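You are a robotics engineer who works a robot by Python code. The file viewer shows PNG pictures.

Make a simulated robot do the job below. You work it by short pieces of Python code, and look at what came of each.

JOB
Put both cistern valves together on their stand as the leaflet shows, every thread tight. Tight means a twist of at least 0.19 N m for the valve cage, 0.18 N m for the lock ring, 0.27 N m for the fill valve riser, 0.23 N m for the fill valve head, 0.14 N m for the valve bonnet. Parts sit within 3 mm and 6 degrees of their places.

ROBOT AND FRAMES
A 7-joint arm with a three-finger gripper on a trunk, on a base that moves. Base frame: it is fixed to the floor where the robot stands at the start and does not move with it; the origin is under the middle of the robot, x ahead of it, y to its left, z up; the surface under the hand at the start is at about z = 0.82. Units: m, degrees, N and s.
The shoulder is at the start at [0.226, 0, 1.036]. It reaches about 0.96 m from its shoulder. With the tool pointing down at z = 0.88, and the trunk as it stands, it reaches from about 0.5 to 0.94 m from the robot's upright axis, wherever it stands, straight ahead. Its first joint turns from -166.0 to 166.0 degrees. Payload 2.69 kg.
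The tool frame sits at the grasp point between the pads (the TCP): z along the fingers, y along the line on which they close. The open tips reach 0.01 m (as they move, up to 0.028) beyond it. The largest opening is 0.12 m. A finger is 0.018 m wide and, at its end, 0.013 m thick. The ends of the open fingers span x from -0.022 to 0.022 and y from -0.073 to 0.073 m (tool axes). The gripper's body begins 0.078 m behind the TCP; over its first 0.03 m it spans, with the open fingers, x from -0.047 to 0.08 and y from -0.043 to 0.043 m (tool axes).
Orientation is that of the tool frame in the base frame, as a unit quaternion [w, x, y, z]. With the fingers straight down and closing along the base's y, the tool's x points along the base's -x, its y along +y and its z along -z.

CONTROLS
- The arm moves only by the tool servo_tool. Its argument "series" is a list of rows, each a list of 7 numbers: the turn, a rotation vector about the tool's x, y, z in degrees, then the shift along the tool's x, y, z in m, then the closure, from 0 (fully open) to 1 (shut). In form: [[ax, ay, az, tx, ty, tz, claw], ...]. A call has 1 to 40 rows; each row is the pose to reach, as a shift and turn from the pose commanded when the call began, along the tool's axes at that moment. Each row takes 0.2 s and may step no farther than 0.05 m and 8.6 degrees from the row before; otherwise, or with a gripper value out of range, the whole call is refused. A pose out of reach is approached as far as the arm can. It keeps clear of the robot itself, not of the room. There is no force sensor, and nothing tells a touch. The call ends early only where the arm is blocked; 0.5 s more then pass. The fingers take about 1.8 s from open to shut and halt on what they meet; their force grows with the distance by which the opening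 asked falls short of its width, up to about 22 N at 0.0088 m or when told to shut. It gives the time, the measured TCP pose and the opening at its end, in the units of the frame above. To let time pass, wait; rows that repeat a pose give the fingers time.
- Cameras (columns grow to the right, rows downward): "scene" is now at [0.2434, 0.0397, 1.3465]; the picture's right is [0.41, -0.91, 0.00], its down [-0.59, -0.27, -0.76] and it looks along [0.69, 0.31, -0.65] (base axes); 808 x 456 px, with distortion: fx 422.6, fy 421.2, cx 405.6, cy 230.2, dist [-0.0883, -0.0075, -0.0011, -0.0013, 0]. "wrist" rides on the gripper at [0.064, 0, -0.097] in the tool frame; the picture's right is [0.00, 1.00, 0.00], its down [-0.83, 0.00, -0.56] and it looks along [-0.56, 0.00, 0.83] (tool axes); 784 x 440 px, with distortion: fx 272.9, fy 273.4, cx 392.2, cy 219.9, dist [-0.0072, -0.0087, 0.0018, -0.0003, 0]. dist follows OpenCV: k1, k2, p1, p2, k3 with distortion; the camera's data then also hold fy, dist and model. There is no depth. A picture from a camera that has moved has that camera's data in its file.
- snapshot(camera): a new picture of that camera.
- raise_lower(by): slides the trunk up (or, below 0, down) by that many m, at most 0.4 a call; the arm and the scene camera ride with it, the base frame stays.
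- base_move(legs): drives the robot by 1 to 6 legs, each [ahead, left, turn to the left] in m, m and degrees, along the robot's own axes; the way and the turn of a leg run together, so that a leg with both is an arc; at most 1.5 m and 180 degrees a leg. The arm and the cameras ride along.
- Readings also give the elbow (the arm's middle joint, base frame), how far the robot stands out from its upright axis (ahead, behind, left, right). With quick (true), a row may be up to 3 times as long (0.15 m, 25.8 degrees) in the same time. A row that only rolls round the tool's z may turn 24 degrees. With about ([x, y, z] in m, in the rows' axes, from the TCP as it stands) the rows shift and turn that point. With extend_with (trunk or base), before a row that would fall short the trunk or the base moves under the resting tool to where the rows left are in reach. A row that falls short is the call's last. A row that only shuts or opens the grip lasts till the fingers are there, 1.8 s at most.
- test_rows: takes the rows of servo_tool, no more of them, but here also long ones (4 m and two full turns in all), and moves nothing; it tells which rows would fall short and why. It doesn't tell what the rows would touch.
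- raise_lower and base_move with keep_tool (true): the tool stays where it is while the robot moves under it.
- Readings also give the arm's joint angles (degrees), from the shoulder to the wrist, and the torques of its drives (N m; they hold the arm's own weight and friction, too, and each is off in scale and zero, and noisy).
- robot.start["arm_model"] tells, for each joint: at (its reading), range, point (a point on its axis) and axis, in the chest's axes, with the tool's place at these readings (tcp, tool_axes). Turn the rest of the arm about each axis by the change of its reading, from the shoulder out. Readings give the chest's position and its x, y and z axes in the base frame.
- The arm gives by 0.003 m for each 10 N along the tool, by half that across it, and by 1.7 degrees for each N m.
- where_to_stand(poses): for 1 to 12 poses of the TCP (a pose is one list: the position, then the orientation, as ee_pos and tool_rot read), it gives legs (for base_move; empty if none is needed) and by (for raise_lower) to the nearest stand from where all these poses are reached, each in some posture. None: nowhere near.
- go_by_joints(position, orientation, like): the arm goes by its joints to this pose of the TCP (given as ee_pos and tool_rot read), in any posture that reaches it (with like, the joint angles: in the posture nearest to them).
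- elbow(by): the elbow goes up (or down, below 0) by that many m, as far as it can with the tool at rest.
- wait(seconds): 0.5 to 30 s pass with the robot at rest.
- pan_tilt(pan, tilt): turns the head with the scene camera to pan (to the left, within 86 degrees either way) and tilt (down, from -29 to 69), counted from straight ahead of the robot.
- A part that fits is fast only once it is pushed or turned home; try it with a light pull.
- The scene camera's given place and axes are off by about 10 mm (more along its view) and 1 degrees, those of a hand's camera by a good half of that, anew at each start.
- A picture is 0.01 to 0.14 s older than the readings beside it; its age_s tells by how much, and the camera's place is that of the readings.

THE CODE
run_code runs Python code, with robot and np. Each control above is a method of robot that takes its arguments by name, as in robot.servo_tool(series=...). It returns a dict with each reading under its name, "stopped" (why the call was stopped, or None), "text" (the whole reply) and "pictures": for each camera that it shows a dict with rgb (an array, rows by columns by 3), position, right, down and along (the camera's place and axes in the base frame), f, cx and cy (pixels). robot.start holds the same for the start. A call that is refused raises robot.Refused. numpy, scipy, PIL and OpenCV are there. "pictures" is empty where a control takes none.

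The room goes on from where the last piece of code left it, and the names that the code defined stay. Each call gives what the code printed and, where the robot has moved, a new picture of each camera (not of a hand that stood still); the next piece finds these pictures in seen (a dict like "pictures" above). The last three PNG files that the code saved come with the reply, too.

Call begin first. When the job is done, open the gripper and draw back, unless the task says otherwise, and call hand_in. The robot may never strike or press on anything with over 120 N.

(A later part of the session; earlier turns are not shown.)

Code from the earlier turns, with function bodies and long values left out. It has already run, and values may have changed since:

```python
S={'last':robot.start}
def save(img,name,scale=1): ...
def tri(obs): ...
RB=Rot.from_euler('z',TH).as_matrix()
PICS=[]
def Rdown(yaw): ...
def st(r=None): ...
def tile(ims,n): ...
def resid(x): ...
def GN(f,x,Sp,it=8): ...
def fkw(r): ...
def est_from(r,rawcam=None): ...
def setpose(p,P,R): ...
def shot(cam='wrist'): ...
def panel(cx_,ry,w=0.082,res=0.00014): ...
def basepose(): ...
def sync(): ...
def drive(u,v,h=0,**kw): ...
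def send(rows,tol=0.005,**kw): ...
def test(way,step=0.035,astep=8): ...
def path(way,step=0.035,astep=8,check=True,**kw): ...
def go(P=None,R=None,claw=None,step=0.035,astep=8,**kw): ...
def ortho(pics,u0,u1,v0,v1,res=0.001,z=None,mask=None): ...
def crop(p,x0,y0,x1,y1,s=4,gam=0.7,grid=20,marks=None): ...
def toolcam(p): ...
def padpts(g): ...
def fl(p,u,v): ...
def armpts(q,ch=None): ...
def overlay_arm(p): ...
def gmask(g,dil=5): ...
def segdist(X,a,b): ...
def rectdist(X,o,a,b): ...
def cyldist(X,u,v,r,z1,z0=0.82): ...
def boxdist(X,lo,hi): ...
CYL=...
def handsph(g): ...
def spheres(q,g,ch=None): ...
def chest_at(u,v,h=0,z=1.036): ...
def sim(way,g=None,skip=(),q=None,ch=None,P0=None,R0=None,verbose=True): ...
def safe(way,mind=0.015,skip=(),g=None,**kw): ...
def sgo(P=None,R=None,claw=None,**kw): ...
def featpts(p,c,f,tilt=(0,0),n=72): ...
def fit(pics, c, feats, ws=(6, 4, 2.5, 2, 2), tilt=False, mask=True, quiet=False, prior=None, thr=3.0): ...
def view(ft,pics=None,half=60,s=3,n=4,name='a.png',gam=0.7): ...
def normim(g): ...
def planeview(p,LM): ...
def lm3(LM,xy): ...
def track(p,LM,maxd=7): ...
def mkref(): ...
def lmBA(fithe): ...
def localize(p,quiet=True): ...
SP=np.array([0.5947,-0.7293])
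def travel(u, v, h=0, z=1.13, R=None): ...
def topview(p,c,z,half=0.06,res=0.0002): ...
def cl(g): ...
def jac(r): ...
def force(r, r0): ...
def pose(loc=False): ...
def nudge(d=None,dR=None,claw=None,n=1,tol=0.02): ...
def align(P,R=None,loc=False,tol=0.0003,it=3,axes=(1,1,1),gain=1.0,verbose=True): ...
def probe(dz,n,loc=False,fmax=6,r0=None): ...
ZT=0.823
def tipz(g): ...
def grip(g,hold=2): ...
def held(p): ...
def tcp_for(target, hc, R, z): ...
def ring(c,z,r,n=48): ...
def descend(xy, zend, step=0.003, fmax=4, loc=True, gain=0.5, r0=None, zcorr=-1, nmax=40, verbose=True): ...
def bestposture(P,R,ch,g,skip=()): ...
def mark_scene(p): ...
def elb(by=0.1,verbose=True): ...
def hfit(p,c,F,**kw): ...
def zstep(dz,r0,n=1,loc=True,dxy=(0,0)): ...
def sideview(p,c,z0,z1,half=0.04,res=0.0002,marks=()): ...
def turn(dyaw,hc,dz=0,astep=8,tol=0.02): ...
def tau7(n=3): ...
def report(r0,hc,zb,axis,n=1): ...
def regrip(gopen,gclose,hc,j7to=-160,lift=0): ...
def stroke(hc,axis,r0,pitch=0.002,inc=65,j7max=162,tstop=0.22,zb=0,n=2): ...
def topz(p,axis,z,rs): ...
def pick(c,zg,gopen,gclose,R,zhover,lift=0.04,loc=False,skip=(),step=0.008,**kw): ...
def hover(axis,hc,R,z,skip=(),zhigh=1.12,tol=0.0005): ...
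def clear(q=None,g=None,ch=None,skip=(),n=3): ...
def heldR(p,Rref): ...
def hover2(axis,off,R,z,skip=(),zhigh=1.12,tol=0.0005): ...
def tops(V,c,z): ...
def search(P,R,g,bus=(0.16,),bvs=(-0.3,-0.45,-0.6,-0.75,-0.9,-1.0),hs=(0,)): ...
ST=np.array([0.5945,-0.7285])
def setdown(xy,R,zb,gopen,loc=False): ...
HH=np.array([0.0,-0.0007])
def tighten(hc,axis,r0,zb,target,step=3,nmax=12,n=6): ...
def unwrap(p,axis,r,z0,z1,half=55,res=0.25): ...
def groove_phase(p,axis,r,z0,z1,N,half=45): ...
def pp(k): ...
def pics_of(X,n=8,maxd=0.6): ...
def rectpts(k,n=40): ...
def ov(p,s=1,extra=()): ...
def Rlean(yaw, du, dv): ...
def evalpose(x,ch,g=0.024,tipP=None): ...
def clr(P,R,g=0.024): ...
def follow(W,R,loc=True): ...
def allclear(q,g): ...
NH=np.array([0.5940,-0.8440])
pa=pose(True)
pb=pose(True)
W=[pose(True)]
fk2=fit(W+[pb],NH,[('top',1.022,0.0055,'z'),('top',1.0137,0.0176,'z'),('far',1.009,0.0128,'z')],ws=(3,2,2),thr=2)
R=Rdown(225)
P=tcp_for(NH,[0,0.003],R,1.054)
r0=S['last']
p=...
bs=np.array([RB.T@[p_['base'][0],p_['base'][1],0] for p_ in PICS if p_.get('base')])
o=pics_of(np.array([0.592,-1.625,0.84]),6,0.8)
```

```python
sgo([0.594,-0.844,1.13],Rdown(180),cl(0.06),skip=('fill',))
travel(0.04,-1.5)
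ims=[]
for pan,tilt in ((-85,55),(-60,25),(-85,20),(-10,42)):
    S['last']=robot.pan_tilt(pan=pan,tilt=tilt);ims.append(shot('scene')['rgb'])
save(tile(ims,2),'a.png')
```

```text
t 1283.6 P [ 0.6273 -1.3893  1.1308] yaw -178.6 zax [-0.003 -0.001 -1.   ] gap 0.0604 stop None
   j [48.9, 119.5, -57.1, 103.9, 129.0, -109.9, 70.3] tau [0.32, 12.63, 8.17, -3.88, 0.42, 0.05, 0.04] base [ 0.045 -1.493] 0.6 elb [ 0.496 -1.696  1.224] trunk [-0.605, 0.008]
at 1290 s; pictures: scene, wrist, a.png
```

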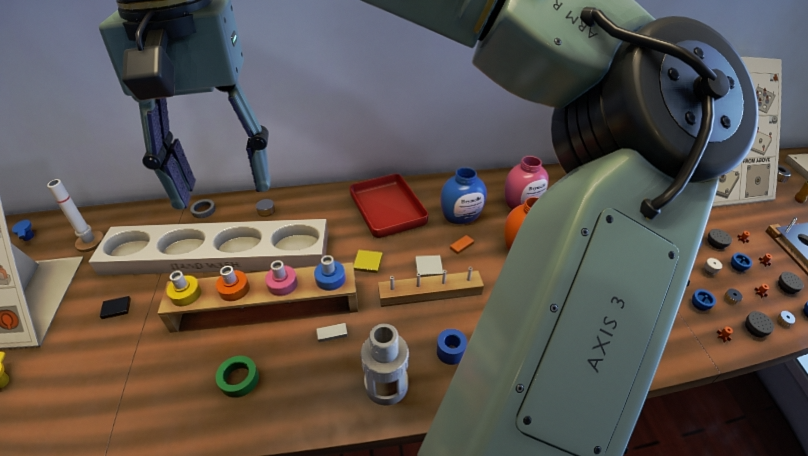

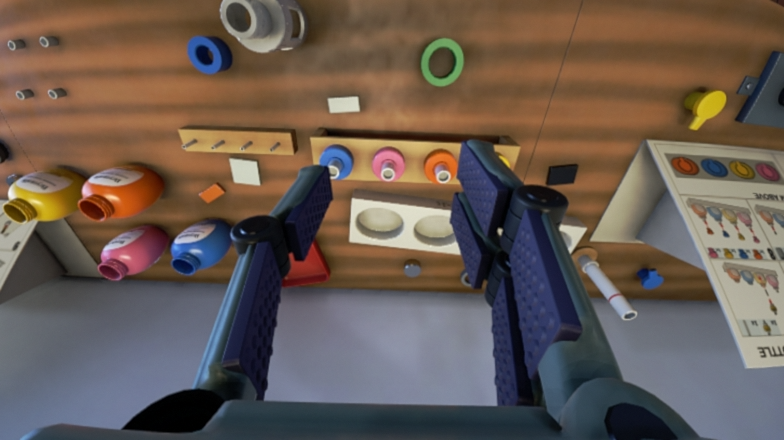

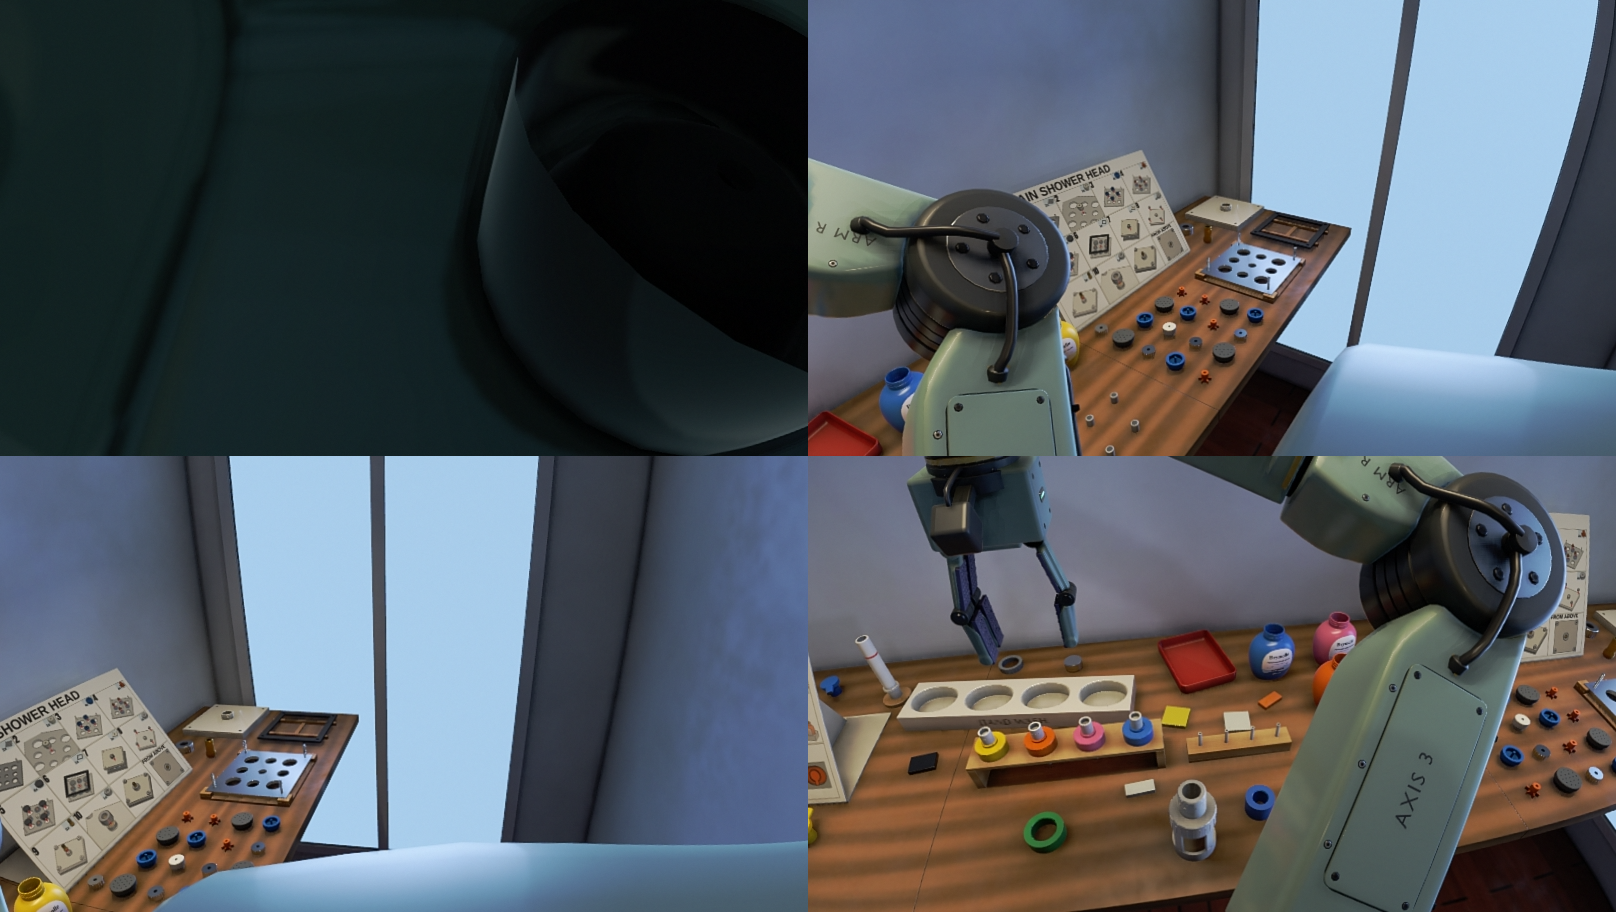

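```python
S['last']=robot.pan_tilt(pan=12,tilt=42)
drive(0.03,-1.70)
BF=np.array([0.592,-1.625]);CG=np.array([0.55,-1.53])
V=[]
for P,yaw in (([0.59,-1.60,1.03],180),([0.63,-1.54,1.03],180),([0.56,-1.60,1.02],240),([0.59,-1.66,0.96],270),([0.59,-1.64,0.93],240)):
    sgo(P,Rdown(yaw));V.append(pose())
save(tile([v['rgb'] for v in V],2),'a.png')
```

```text
t 1293.7 P [ 0.6121 -1.5863  1.13  ] yaw -178.4 zax [-0.002  0.001 -1.   ] gap 0.0604 stop None
   j [48.9, 119.5, -57.1, 103.9, 129.0, -109.9, 70.2] tau [0.37, 12.9, 8.09, -4.12, 0.41, -0.07, 0.09] base [ 0.033 -1.688] 0.8 elb [ 0.483 -1.892  1.22 ] trunk [-0.605, 0.008]
at 1301 s; pictures: scene, wrist, a.png
```

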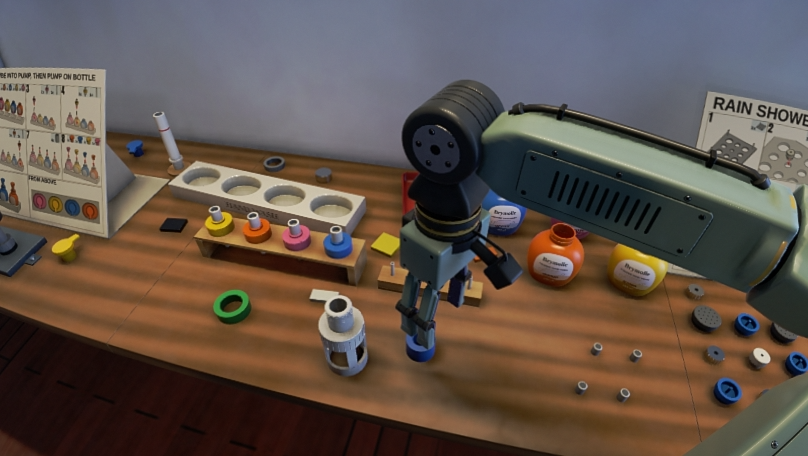

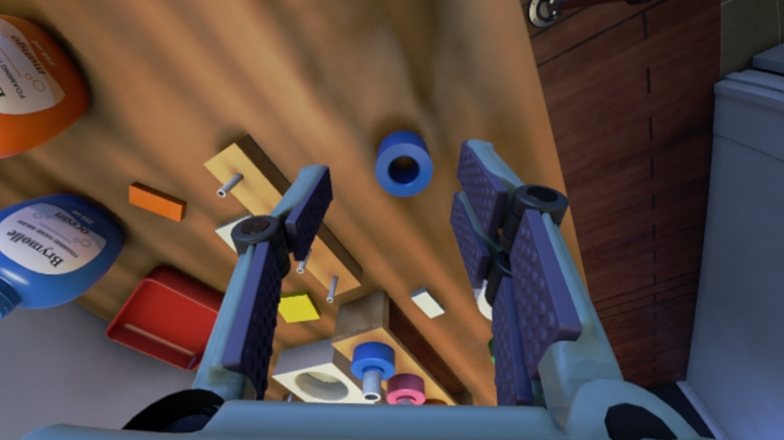

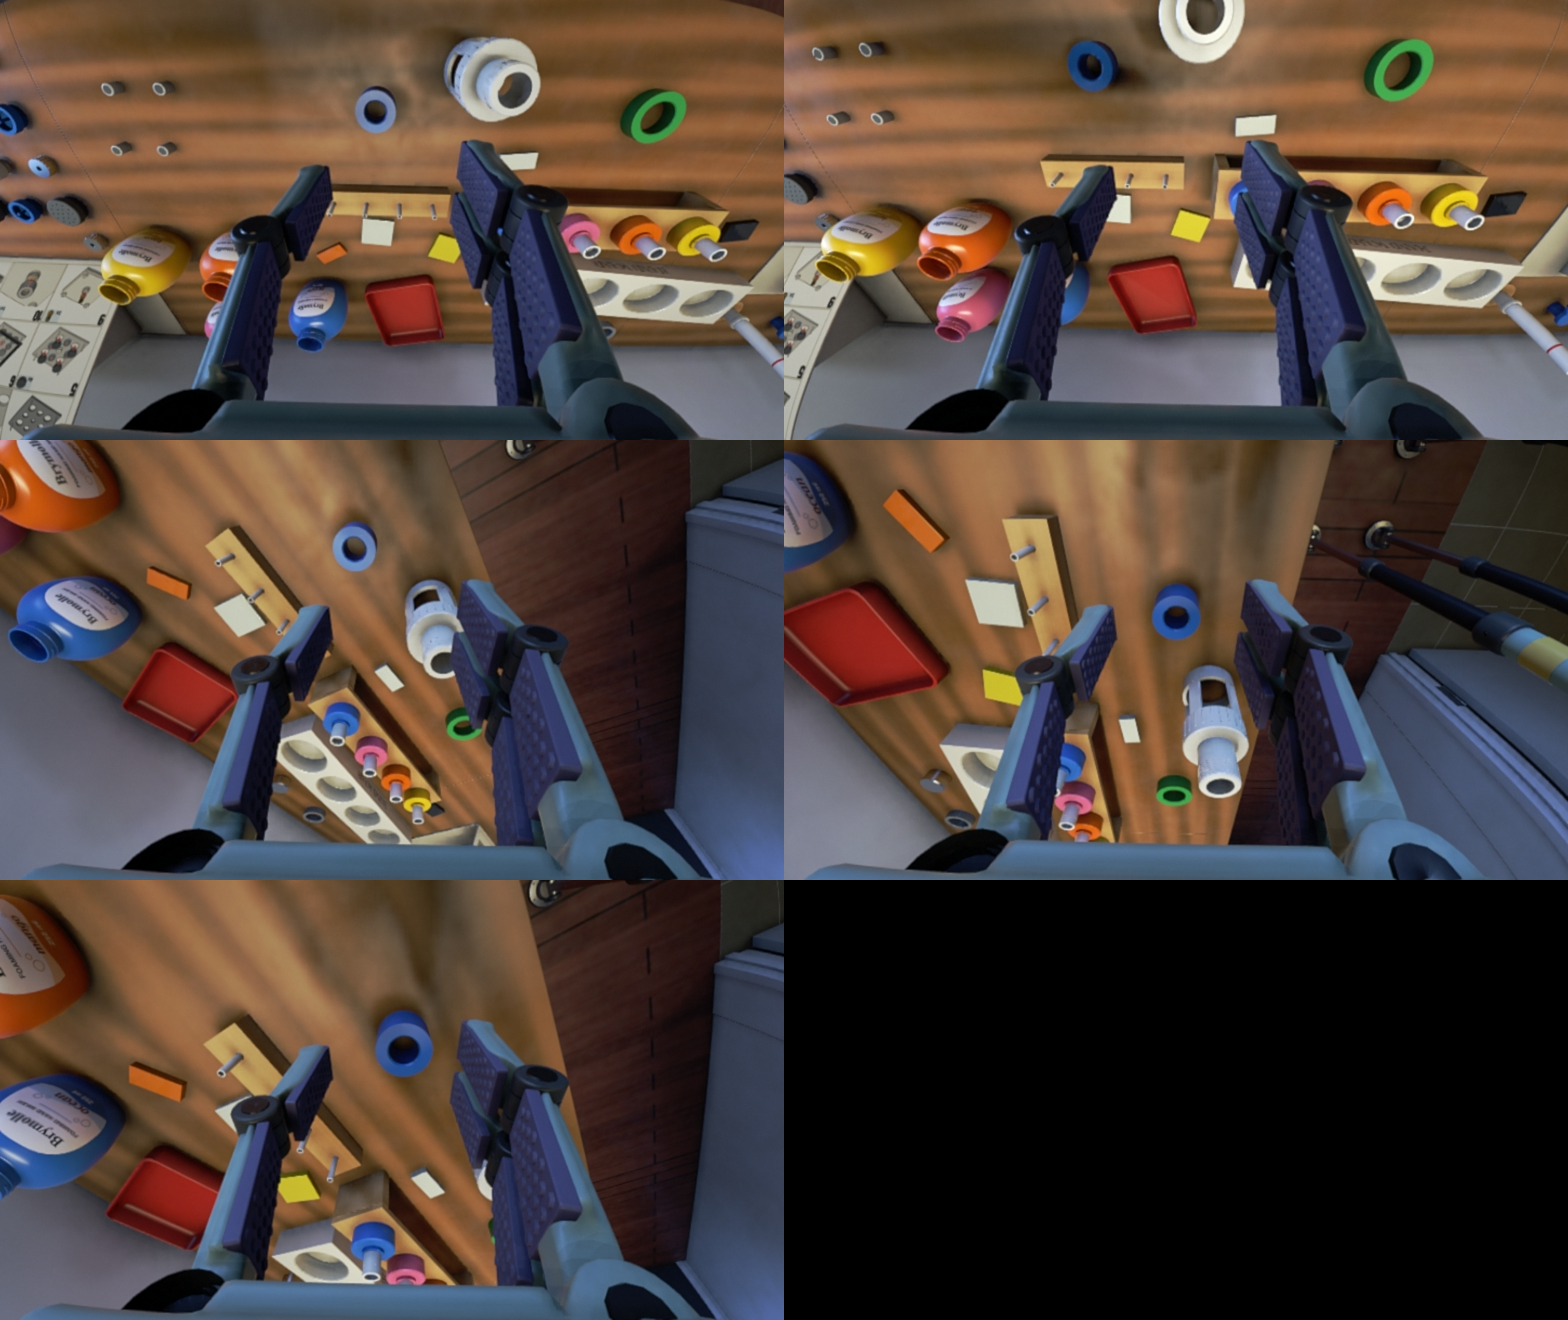

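```python
X,e=tri([(V[0],375,110),(V[1],1090-784,66),(V[2],354,547-440),(V[3],1176-784,617-440),(V[4],404,1048-880)]);print(X,e)
fbf=fit(V,X[:2],[('top',X[2],0.020,'zr'),('top',X[2],0.011,'zr'),('near',0.823,0.020,'r')])
view(fbf,half=40,s=4,n=5)
X2,e=tri([(V[0],514,90),(V[2],441,659-440),(V[3],1220-784,785-440)]);print(X2,e)
fcg=fit([V[0],V[1],V[2],V[3]],X2[:2],[('top',X2[2],0.016,'zr'),('top',X2[2],0.011,'zr'),('top',X2[2]-0.035,0.028,'zr'),('near',0.823,0.028,'r')])
view(fcg,half=75,s=3,n=4,name='b.png')
```

```text
[ 0.5907 -1.6219  0.8461] [array([-0.1, -0.2]), array([-0.2, -0.8]), array([0.2, 0.8]), array([ 0.1, -0.4]), array([-1.1,  0.5])]
c [ 0.5911 -1.6217] tilt  [('top', np.float64(0.8494), np.float64(0.0201)), ('top', np.float64(0.8477), np.float64(0.0106)), ('near', 0.823, np.float64(0.0201))] med px 0.46 n 901
[ 0.5561 -1.5281  0.9378] [array([-2.3, -1.1]), array([1.2, 1.9]), array([-1. , -0.5])]
c [ 0.556 -1.527] tilt  [('top', np.float64(0.9382), np.float64(0.016)), ('top', np.float64(0.939), np.float64(0.0104)), ('top', np.float64(0.904), np.float64(0.028)), ('near', 0.823, np.float64(0.0282))] med px 0.45 n 778
at 1301 s; pictures: a.png, b.png
```

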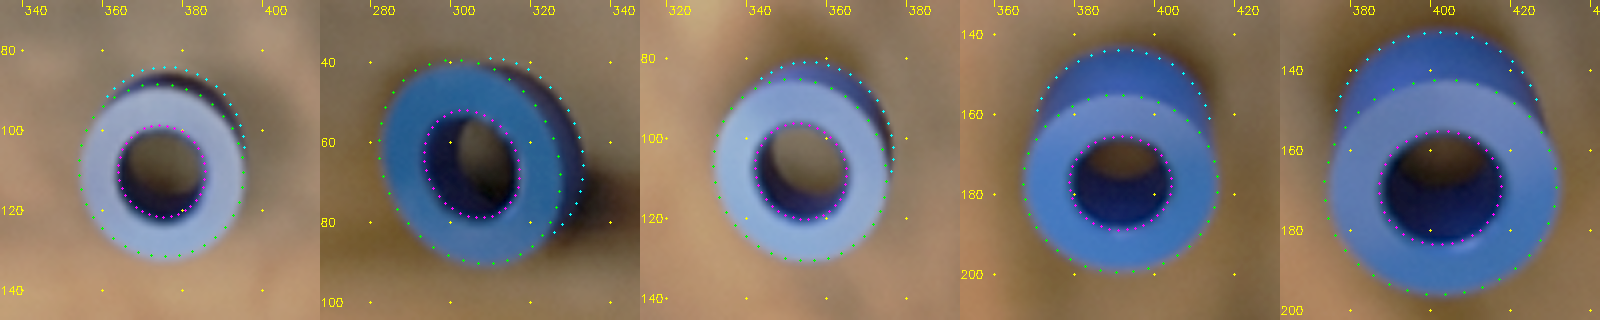

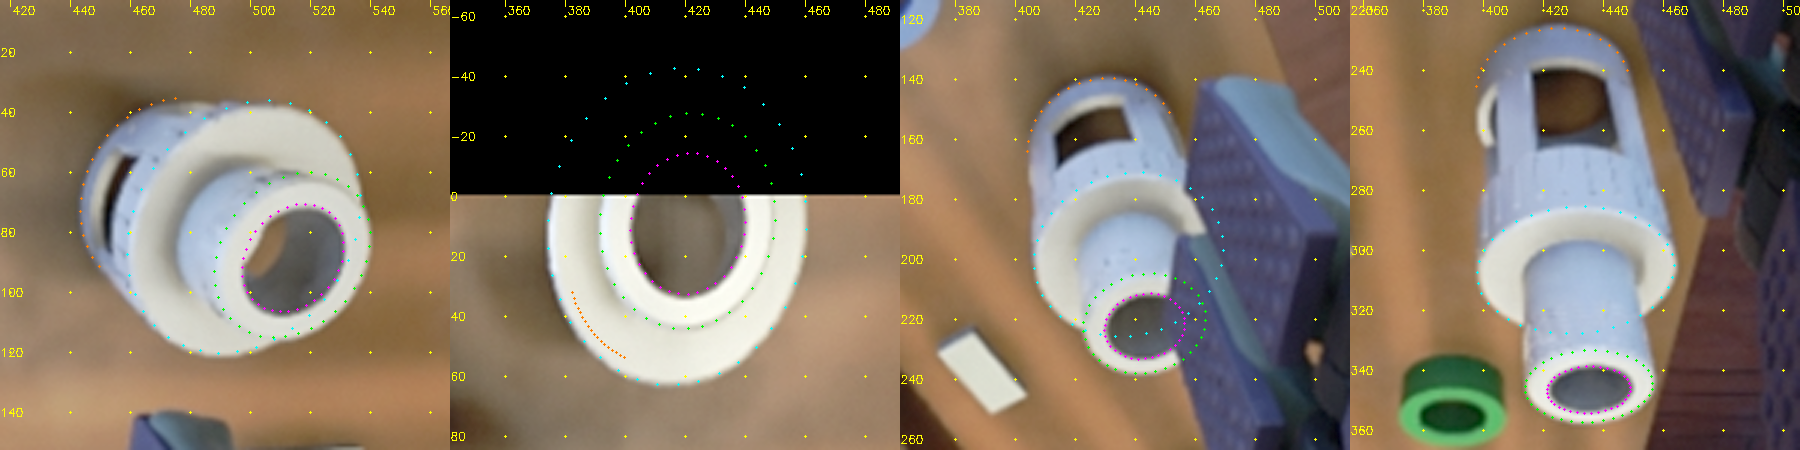

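```python
CG=fcg['c'].copy();CYL['cage']=(CG[0],CG[1],0.029,0.94)
R=Rdown(250);c=tcp_for(fbf['c'],HH,R,0)[:2]
p0,p=pick(c,0.857,0.058,0.030,R,0.90)
zbF=ZT-p0['eP'][2]
hf=hfit(p,HH,[('top',zbF+0.0258,0.020,'z'),('top',zbF+0.0258,0.0106,'zr'),('near',zbF,0.020,'')],ws=(4,3,2,2))
view(hf,half=60,s=6)
```

```text
z 0.8568 xy err [-1.1 -1.1] lag [-2.2 -1.1  0.7] F [-0.2 -0.5  1.3] n None
gap 0.039
grasp z [ 0.5906 -1.623   0.8568] gap 0.039
c [-0.0004 -0.0007] tilt  [('top', np.float64(-0.0077), 0.02), ('top', np.float64(-0.0082), np.float64(0.0104)), ('near', np.float64(-0.0338), 0.02)] med px 0.22 n 185
at 1309 s; pictures: scene, wrist, a.png
```

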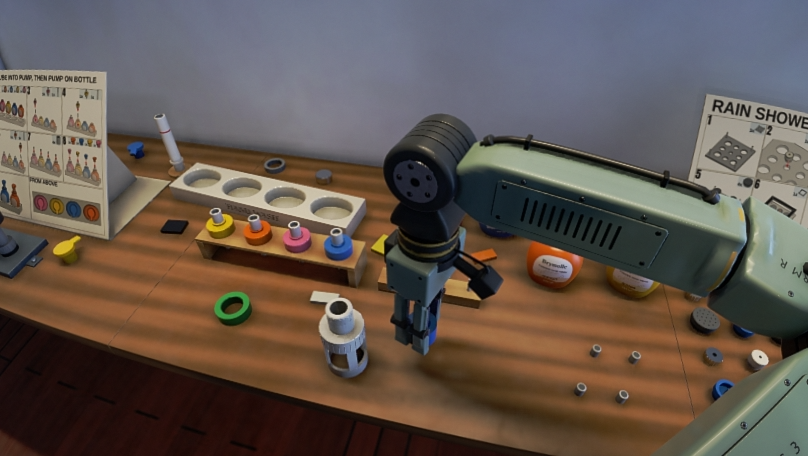

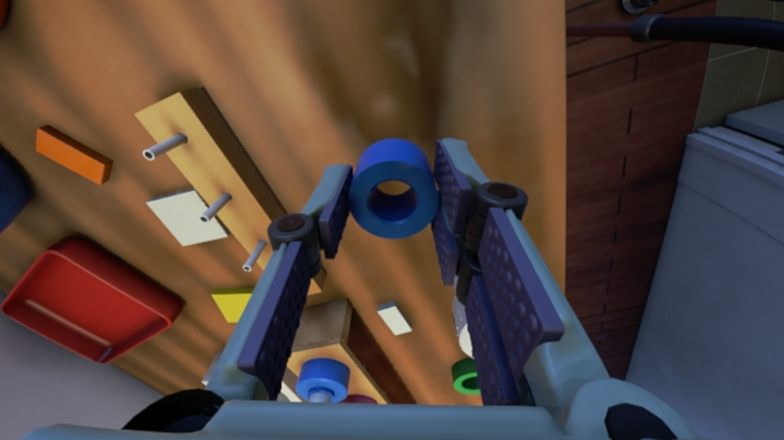

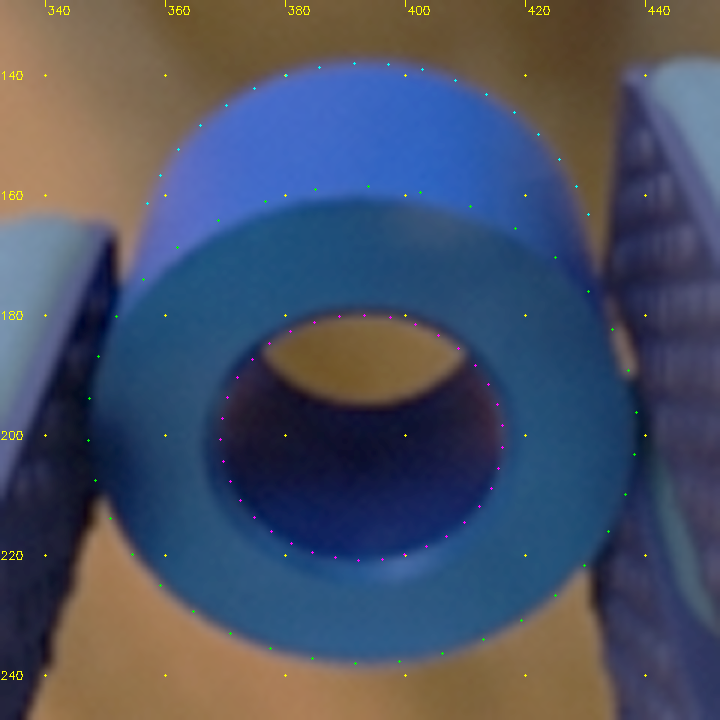

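```python
HF=np.array([-0.0003,-0.0007])
travel(0.03,-0.85,R=Rdown(180))
S['last']=robot.pan_tilt(pan=12,tilt=36)
V=[]
for yaw in (150,210):
    R=Rdown(yaw);P=np.r_[ST-R[:2,0]*0.04,0.9945-zbF+0.008]
    safe([([P[0],P[1],1.09],R,None),(P,None,None)],skip=('flush',));V.append(pose(True))
print([v['nloc'] for v in V])
fst=fit(V,ST,[('top',0.9945,0.0095,'zr')],ws=(4,3,2,2))
view(fst,half=45,s=6)
```

```text
t 1320.0 P [ 0.6191 -0.7663  1.1293] yaw 178.9 zax [ 0.002 -0.001 -1.   ] gap 0.039 stop None
   j [48.9, 121.0, -58.1, 103.9, 129.8, -108.4, 71.5] tau [1.13, 11.49, 8.64, -4.28, 0.39, 0.1, 0.04] base [ 0.037 -0.863] -0.5 elb [ 0.481 -1.071  1.229] trunk [-0.605, 0.008]
[106, 163]
c [ 0.5926 -0.7285] tilt  [('top', np.float64(0.9998), np.float64(0.0089))] med px 0.41 n 137
at 1325 s; pictures: scene, wrist, a.png
```

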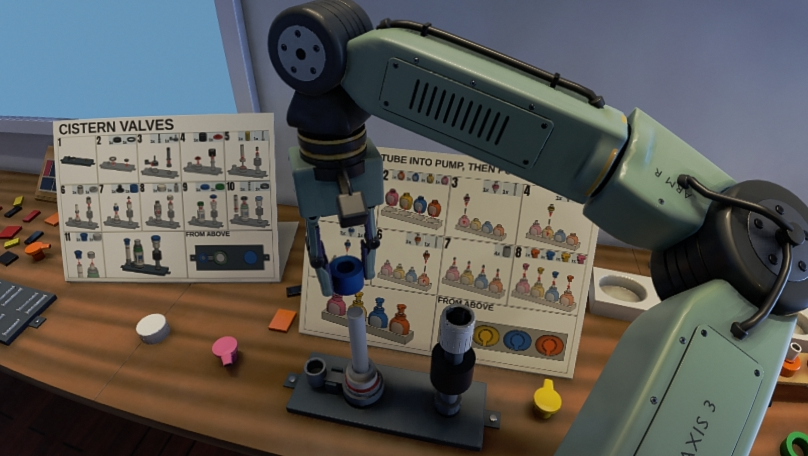

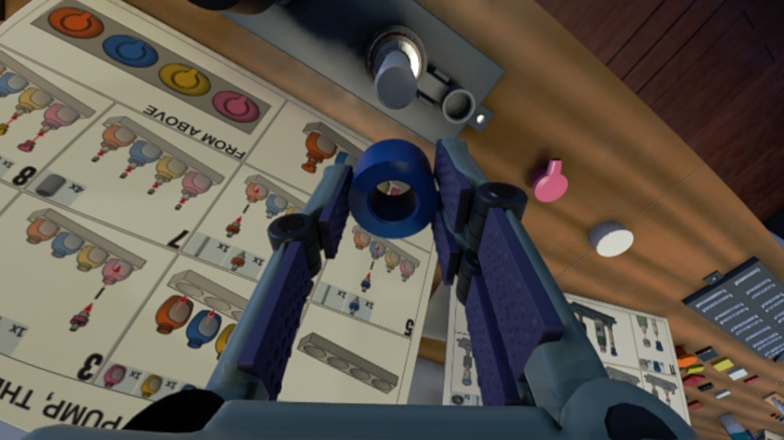

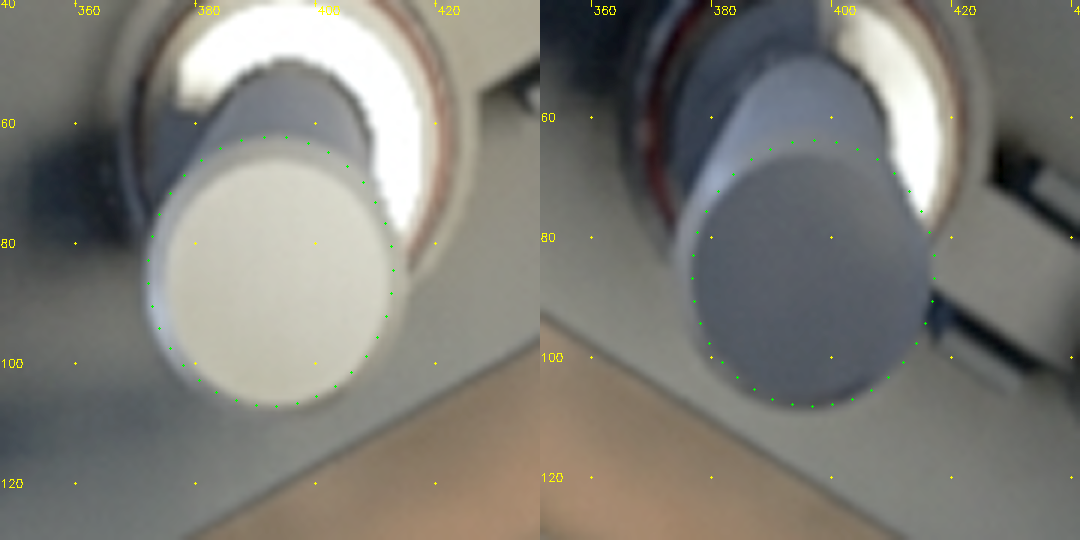

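```python
fst=fit(V,ST,[('top',0.9945,0.0087,'r'),('top',0.9933,0.010,'r')],ws=(2,1.5,1.5))
view(fst,half=45,s=6)
R=Rdown(210);ST2=fst['c'].copy()
P=tcp_for(ST2,HF,R,0.9945-zbF+0.004);go([P[0],P[1],S['P'][2]]);go(P);p=align(P,R,loc=True,gain=0.7,it=3)
r0=S['last']
p=descend(P[:2],0.9945-zbF-0.008,0.002,fmax=3.5,loc=True,gain=0.5,r0=r0)
```

```text
c [ 0.594  -0.7289] tilt  [('top', 0.9945, np.float64(0.0084)), ('top', 0.9933, np.float64(0.0099))] med px 0.25 n 228
  align err [-0.02  2.29  2.38] 0.09 nloc 148
  align err [ 0.    1.26 -0.51] 0.05 nloc 149
  align err [ 0.35 -0.19 -0.44] 0.07 nloc 150
  align err [-0.53 -1.45 -0.47] 0.05 nloc 149
z 1.0307 xy err [-0.3  0.4] lag [-0.2 -1.3 -0.6] F [ 0.3 -0.3 -0.4] n 149
z 1.0287 xy err [-0.3  1.1] lag [-0.4 -0.3 -0.6] F [ 0.1 -0.5  0.8] n 148
z 1.0275 xy err [-0.1  0.4] lag [-0.3 -0.4  0.2] F [ 0.2 -0.1 -0.1] n 148
z 1.0253 xy err [-0.1  0.5] lag [-0.4 -0.2  0. ] F [ 0.1 -0.5  0.3] n 147
z 1.0227 xy err [-0.1  0.4] lag [-0.5  0.  -0.5] F [ 0.2 -0.4  0.5] n 147
z 1.0205 xy err [-0.  -0.6] lag [-0.4 -0.8 -0.8] F [ 0.1 -0.3 -0.1] n 143
at 1331 s; pictures: scene, wrist, a.png
```

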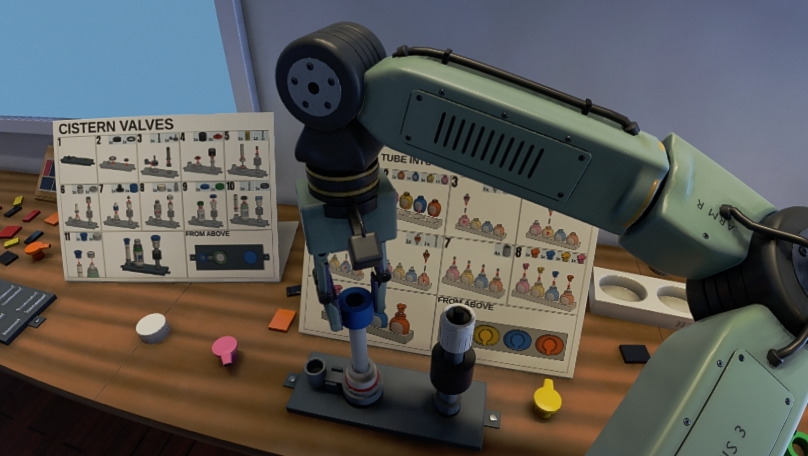

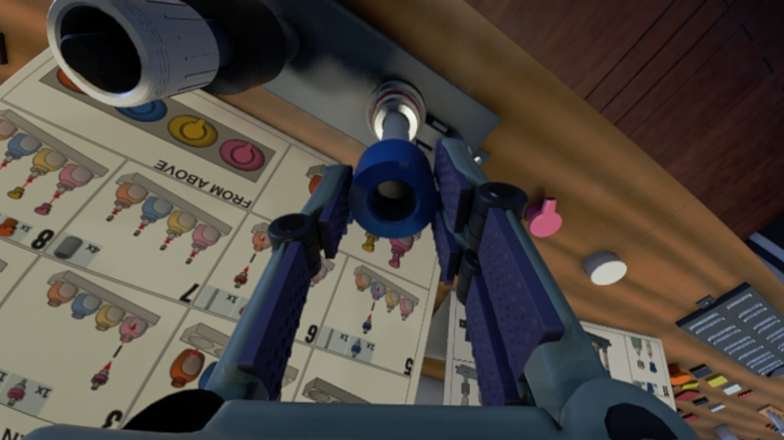

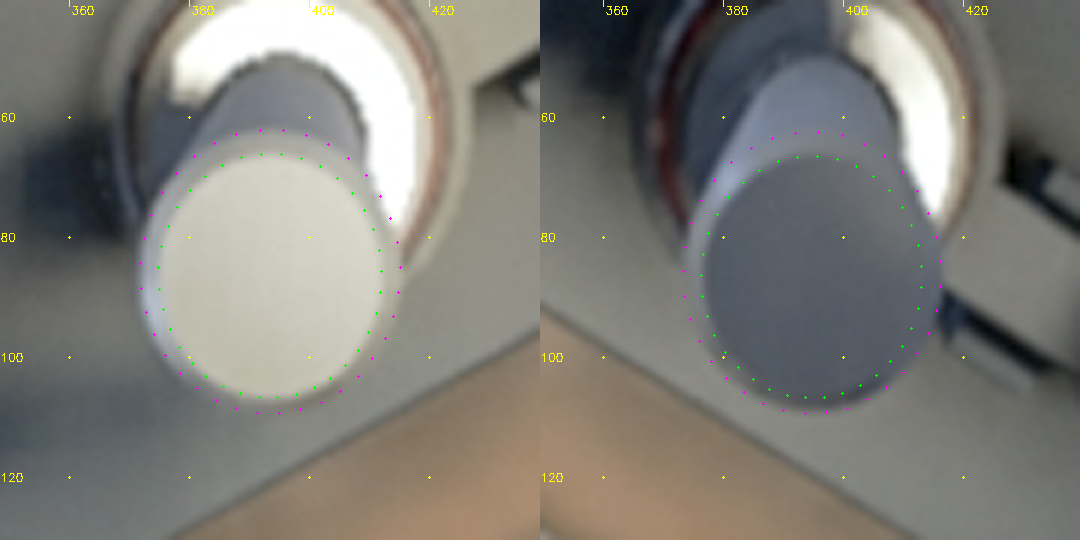

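```python
P=tcp_for(SP*0.5+ST2*0.5,HF,R,0)
sim([([P[0],P[1],0.925],None,None)],skip=('flush',))
p=descend(P[:2],0.932,0.006,fmax=5,loc=True,gain=0.4,r0=r0)
if p['eP'][2]<0.934:
    r0=S['last'];p=descend(P[:2],0.920,0.0012,fmax=3,loc=True,gain=0.2,r0=r0)
print('bottom',p['eP'][2]+zbF)
```

```text
sim [(0.048, 'fill', 'hand'), (0.055, 'fillfloat', 'fing'), (0.06, 'stand', 'fing')] q [ 43. 101. -73. 127. 110. -97.  57.] err 0.0
z 1.0148 xy err [-0.5 -0.4] lag [-0.7 -1.  -0.5] F [-0.  -0.5  0.9] n 142
z 1.0092 xy err [ 0.4 -1.4] lag [ 0.  -2.2 -0. ] F [ 0.3 -0.4 -0.4] n 139
z 1.0027 xy err [ 0.1 -0.2] lag [-0.2 -1.5 -0.6] F [ 0.5 -0.1 -1.6] n 136
z 0.9967 xy err [-0.1 -0.3] lag [-0.3 -1.6 -0.6] F [-0.  -0.1 -0.1] n 132
z 0.9900 xy err [-0.1  0.9] lag [-0.4 -0.6 -1.3] F [ 0.2 -0.6 -1. ] n 126
z 0.9850 xy err [-0.3  0.7] lag [-0.6 -0.5 -0.2] F [ 0.2 -0.4  0.1] n 121
z 0.9790 xy err [-0.3  0.8] lag [-0.7 -0.1 -0.2] F [ 0.6 -0.2 -0.5] n 110
z 0.9724 xy err [0.4 0.2] lag [-0.1 -0.4 -0.9] F [ 0.4 -0.5 -0.1] n 99
z 0.9667 xy err [-0.6 -0.5] lag [-1.  -1.  -0.6] F [ 0.7 -0.4 -0.3] n 97
z 0.9596 xy err [ 0.4 -0.6] lag [-0.2 -1.3 -1.6] F [-0.1 -0.4  0.4] n 87
z 0.9535 xy err [0.4 0.2] lag [-0.1 -0.7 -1.7] F [ 0.4 -0.4 -0.9] n 79
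z 0.9480 xy err [ 0.4 -0.3] lag [ 0.1 -1.2 -1.2] F [ 0.4 -0.3 -0.6] n 71
z 0.9427 xy err [-0.4  0.3] lag [-0.5 -0.7 -0.6] F [ 0.9 -0.1 -0.7] n 65
z 0.9372 xy err [-0.3 -0. ] lag [-0.6 -0.9 -0.1] F [ 0.7 -0.4 -0.6] n 54
z 0.9323 xy err [ 0.6 -0.8] lag [ 0.2 -1.7  0.3] F [-0.1 -0.1 -0.8] n 50
z 0.9306 xy err [0.4 0.1] lag [ 0.1 -1.  -0.3] F [ 0.7 -0.6  0.6] n 47
z 0.9292 xy err [0.4 0.2] lag [ 0.2 -0.9 -0.5] F [ 0.8 -0.6  0.4] n 47
z 0.9280 xy err [-0.6 -0.1] lag [-0.7 -1.1 -0.5] F [ 1.2 -0.3 -0. ] n 45
z 0.9270 xy err [0.2 0.1] lag [-0.  -0.9 -0.3] F [ 1.4 -0.6  2.8] n 46
z 0.9268 xy err [-0.3  0. ] lag [-0.5 -1.   0.8] F [ 2.4 -0.1  5. ] n 45
contact
bottom 0.8930632046177098
at 1343 s; pictures: scene, wrist
```

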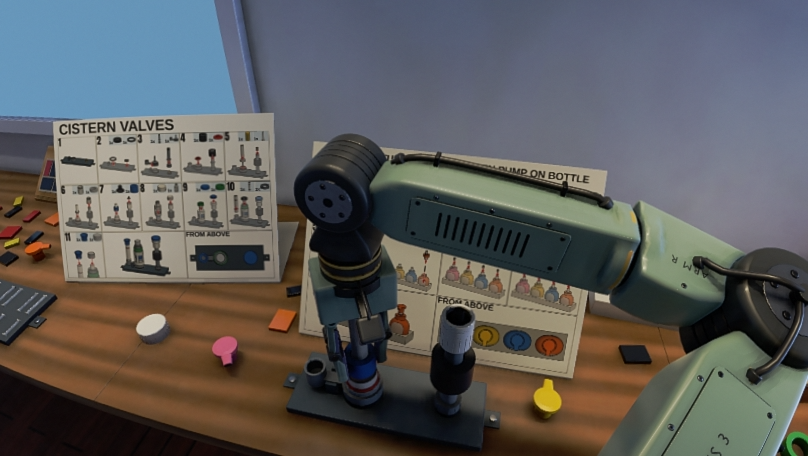

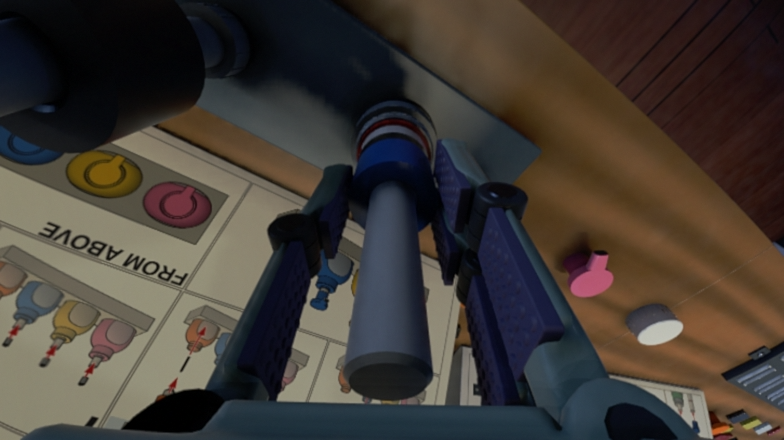

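```python
nudge([0,0,0.001]);grip(0.06)
go([S['P'][0],S['P'][1],1.05],step=0.02)
ps=shot('scene');save(crop(ps,280,280,520,456,5,0.6),'b.png')
travel(0.05,-0.46,R=Rdown(180))
BN=np.array([0.627,-0.37]);V=[]
for P,yaw in (([0.62,-0.37,0.97],180),([0.60,-0.39,0.92],230),([0.60,-0.35,0.92],130),([0.59,-0.37,0.89],180)):
    sgo(P,Rdown(yaw),cl(0.07));V.append(pose())
save(tile([v['rgb'] for v in V],2),'a.png')
```

```text
gap 0.0592
t 1352.7 P [ 0.632  -0.3745  1.1301] yaw 179.4 zax [-0.001  0.003 -1.   ] gap 0.0592 stop None
   j [48.6, 119.8, -57.1, 104.0, 129.4, -109.6, 71.1] tau [0.61, 11.92, 8.22, -3.98, 0.41, 0.09, 0.05] base [ 0.056 -0.465] -1.0 elb [ 0.497 -0.677  1.223] trunk [-0.605, 0.008]
at 1362 s; pictures: scene, wrist, b.png, a.png
```

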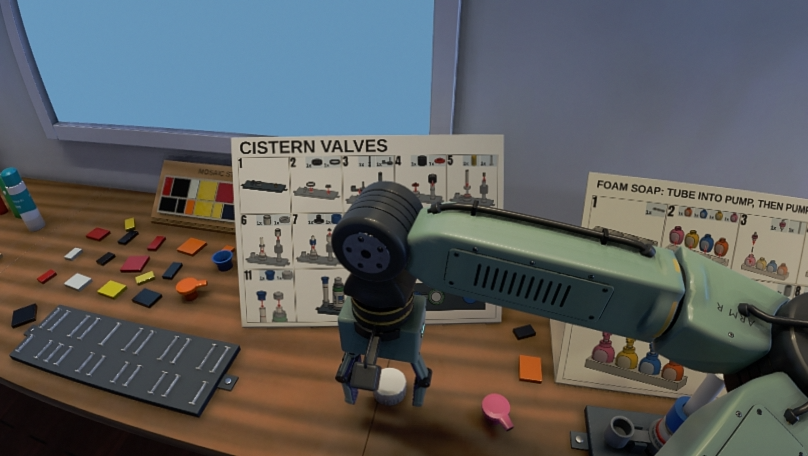

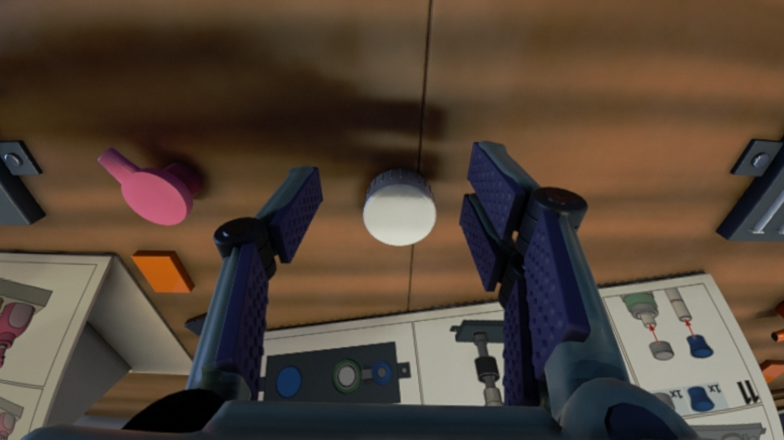

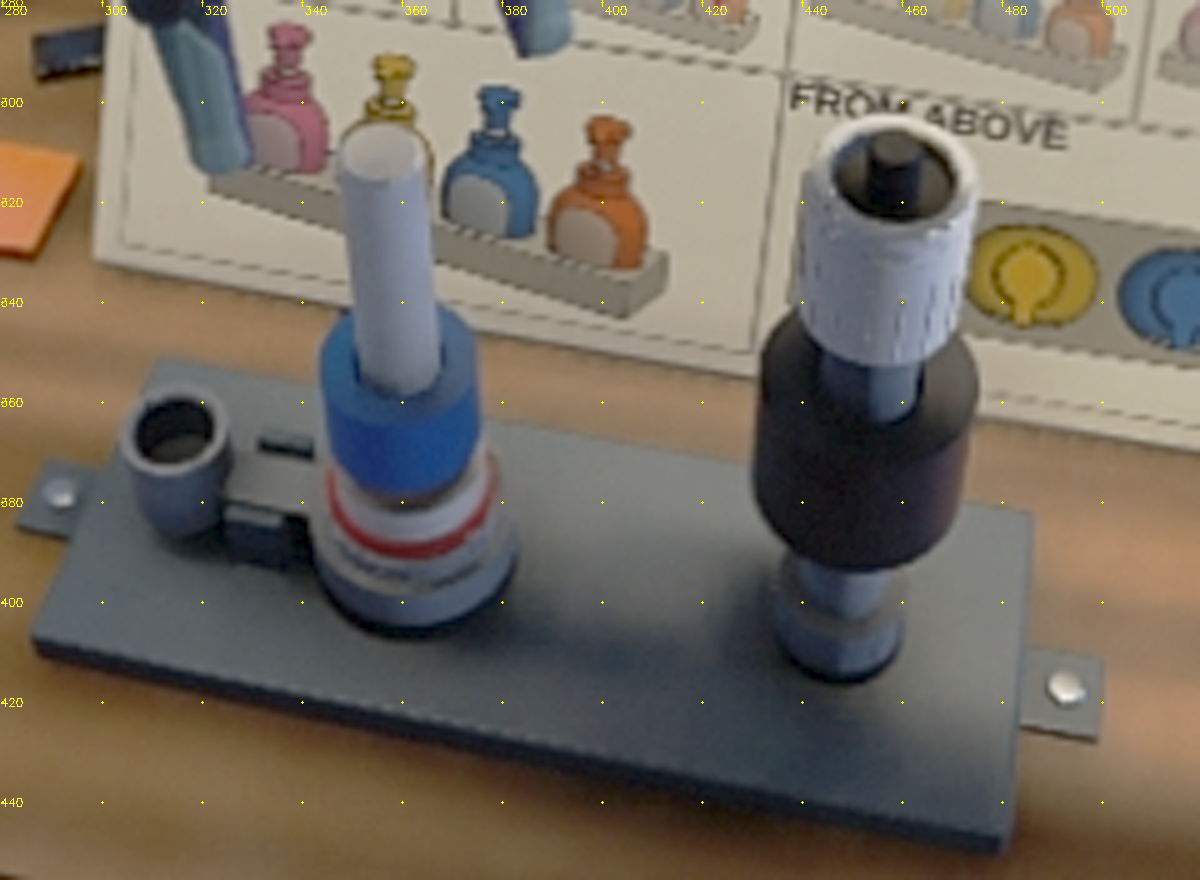

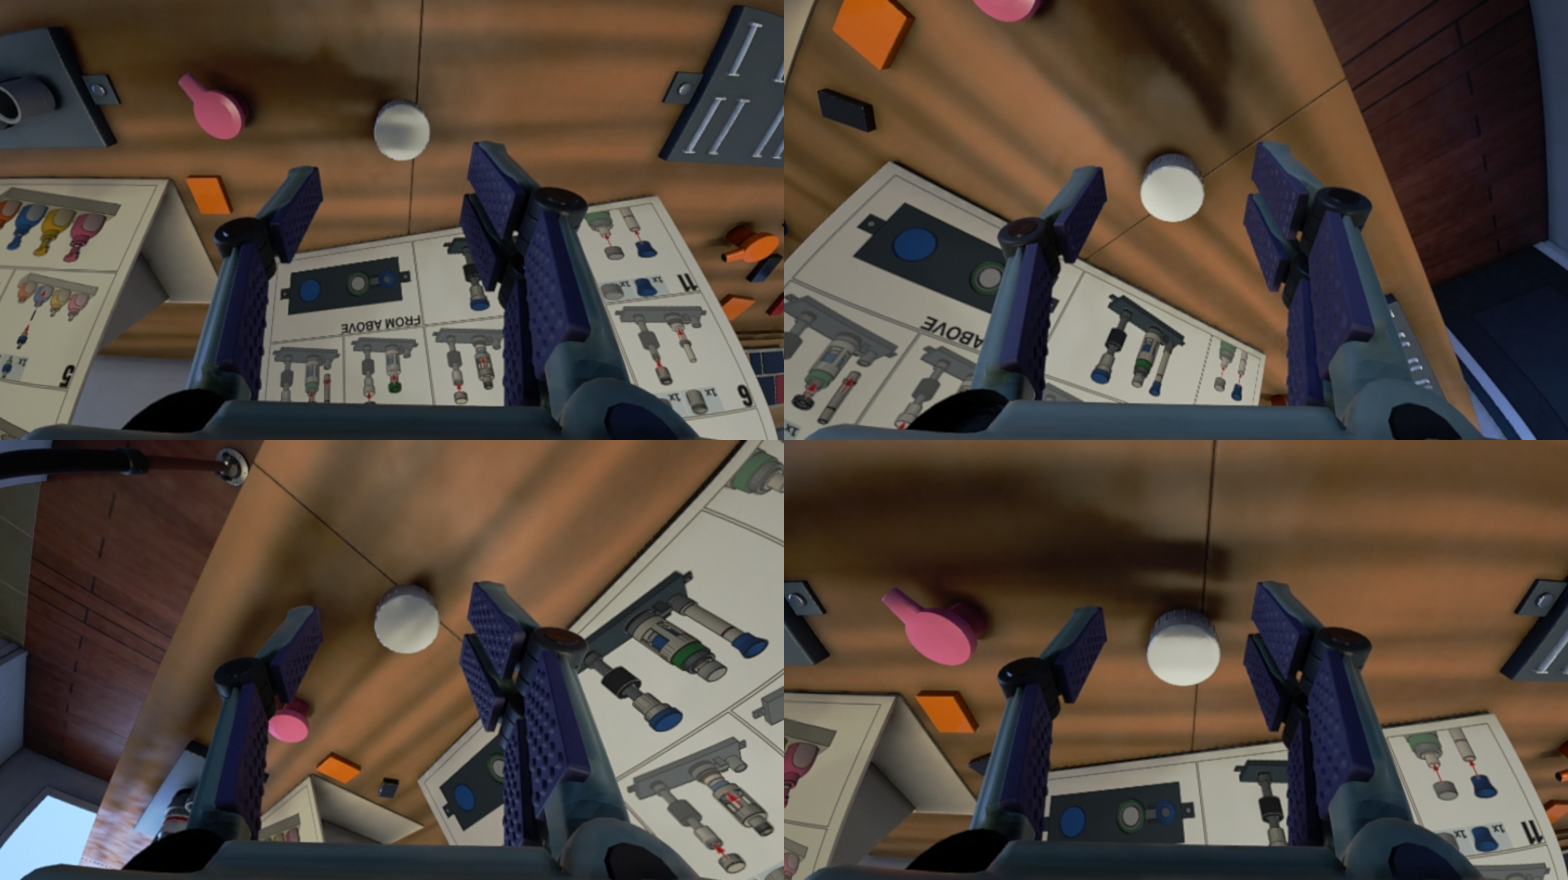

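```python
X,e=tri([(V[0],401,132),(V[1],1172-784,194),(V[2],406,624-440),(V[3],1183-784,655-440)]);print(X,e)
fbn=fit(V,X[:2],[('top',X[2],0.022,'zr'),('near',0.823,0.0225,'r'),('far',X[2]-0.002,0.0228,'zr')],ws=(4,3,2,2))
view(fbn,half=50,s=4,n=4);st();print(allclear(S['last']['joint angles'],0.07))
sim([([fbn['c'][0],fbn['c'][1],0.852],None,None)]);
```

```text
[ 0.6252 -0.3665  0.8399] [array([-0.1,  0.7]), array([0., 0.]), array([-0.5, -0.3]), array([ 0.3, -0.2])]
c [ 0.6255 -0.3666] tilt  [('top', np.float64(0.8418), np.float64(0.0231)), ('near', 0.823, np.float64(0.0238)), ('far', np.float64(0.8421), np.float64(0.023))] med px 0.28 n 580
t 1361.8 P [ 0.5909 -0.3702  0.8911] yaw -179.9 zax [-0.003  0.003 -1.   ] gap 0.0699 stop None
   j [51.1, 99.2, -75.6, 134.7, 106.8, -93.5, 84.3] tau [0.22, 12.65, 8.75, -1.85, 0.34, 0.15, 0.05] base [ 0.056 -0.465] -1.0 elb [ 0.524 -0.722  1.095] trunk [-0.605, 0.008]
[(0.051, ('flush', 'elbow')), (0.074, ('fill', 'elbow')), (0.122, ('fillfloat', 'elbow')), (0.129, ('cist', 'fing')), (0.166, ('cist', 'hand')), (0.188, ('soap', 'fore'))]
sim [(0.028, 'flush', 'elbow'), (0.067, 'fill', 'elbow'), (0.086, 'cist', 'fing')] q [ 49.  97. -83. 130. 100. -91.  81.] err 0.0
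at 1362 s; pictures: a.png
```

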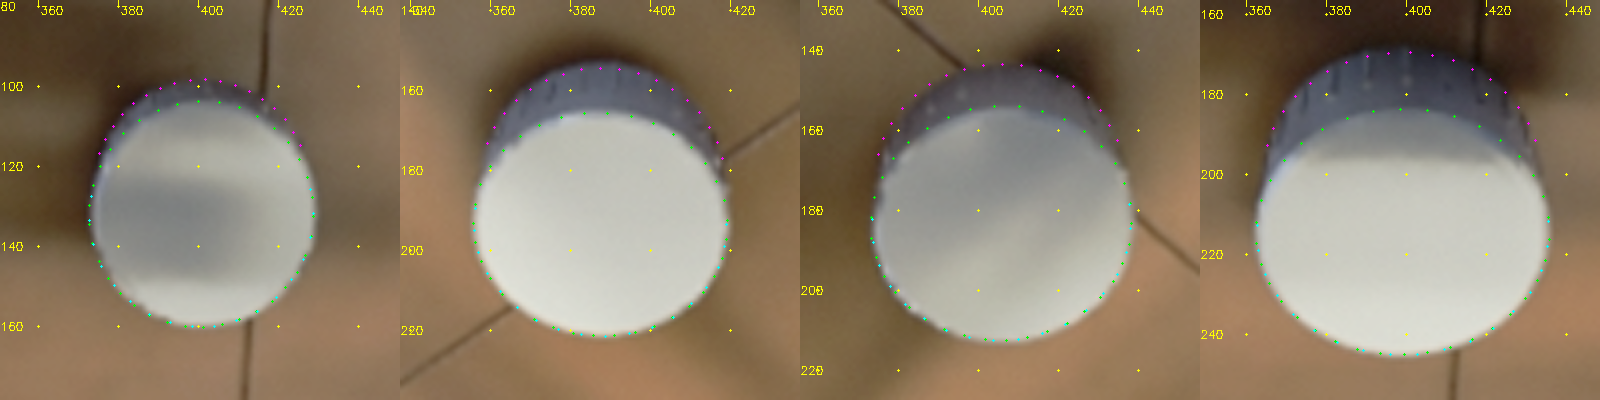

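```python
R=Rdown(180);c=tcp_for(fbn['c'],HH,R,0)[:2]
sgo([c[0],c[1],0.89],R);elb(0.08)
p0,p=pick(c,0.853,0.068,0.036,R,0.885)
zbB=ZT-p0['eP'][2]
hb=hfit(p,HH,[('top',zbB+0.019,0.0231,'z'),('near',zbB,0.0236,'r')],ws=(4,3,2,2))
view(hb,half=70,s=6);print(allclear(S['last']['joint angles'],0.047))
```

```text
elbow z 1.1671 j [ 51. 112. -83. 129. 111. -82.  76.] dP [-0.1 -0.9 -0.3] None [(0.097, 'cist', 'fing'), (0.122, 'flush', 'elbow')]
z 0.8538 xy err [ 0.3 -1. ] lag [ 1.  -1.7  0. ] F [-0.1  0.   0.1] n None
z 0.8526 xy err [ 0.7 -0.8] lag [ 1.5 -2.  -0.4] F [0.1 0.2 0.1] n None
gap 0.0454
grasp z [ 0.6263 -0.3681  0.8526] gap 0.0454
c [-0.0003 -0.0008] tilt  [('top', np.float64(-0.0114), 0.0231), ('near', np.float64(-0.0296), np.float64(0.0242))] med px 0.32 n 99
[(0.1, ('cist', 'fing')), (0.105, ('flush', 'elbow')), (0.121, ('fill', 'elbow')), (0.137, ('cist', 'hand')), (0.176, ('cist', 'wrist')), (0.178, ('fillfloat', 'elbow'))]
at 1371 s; pictures: scene, wrist, a.png
```

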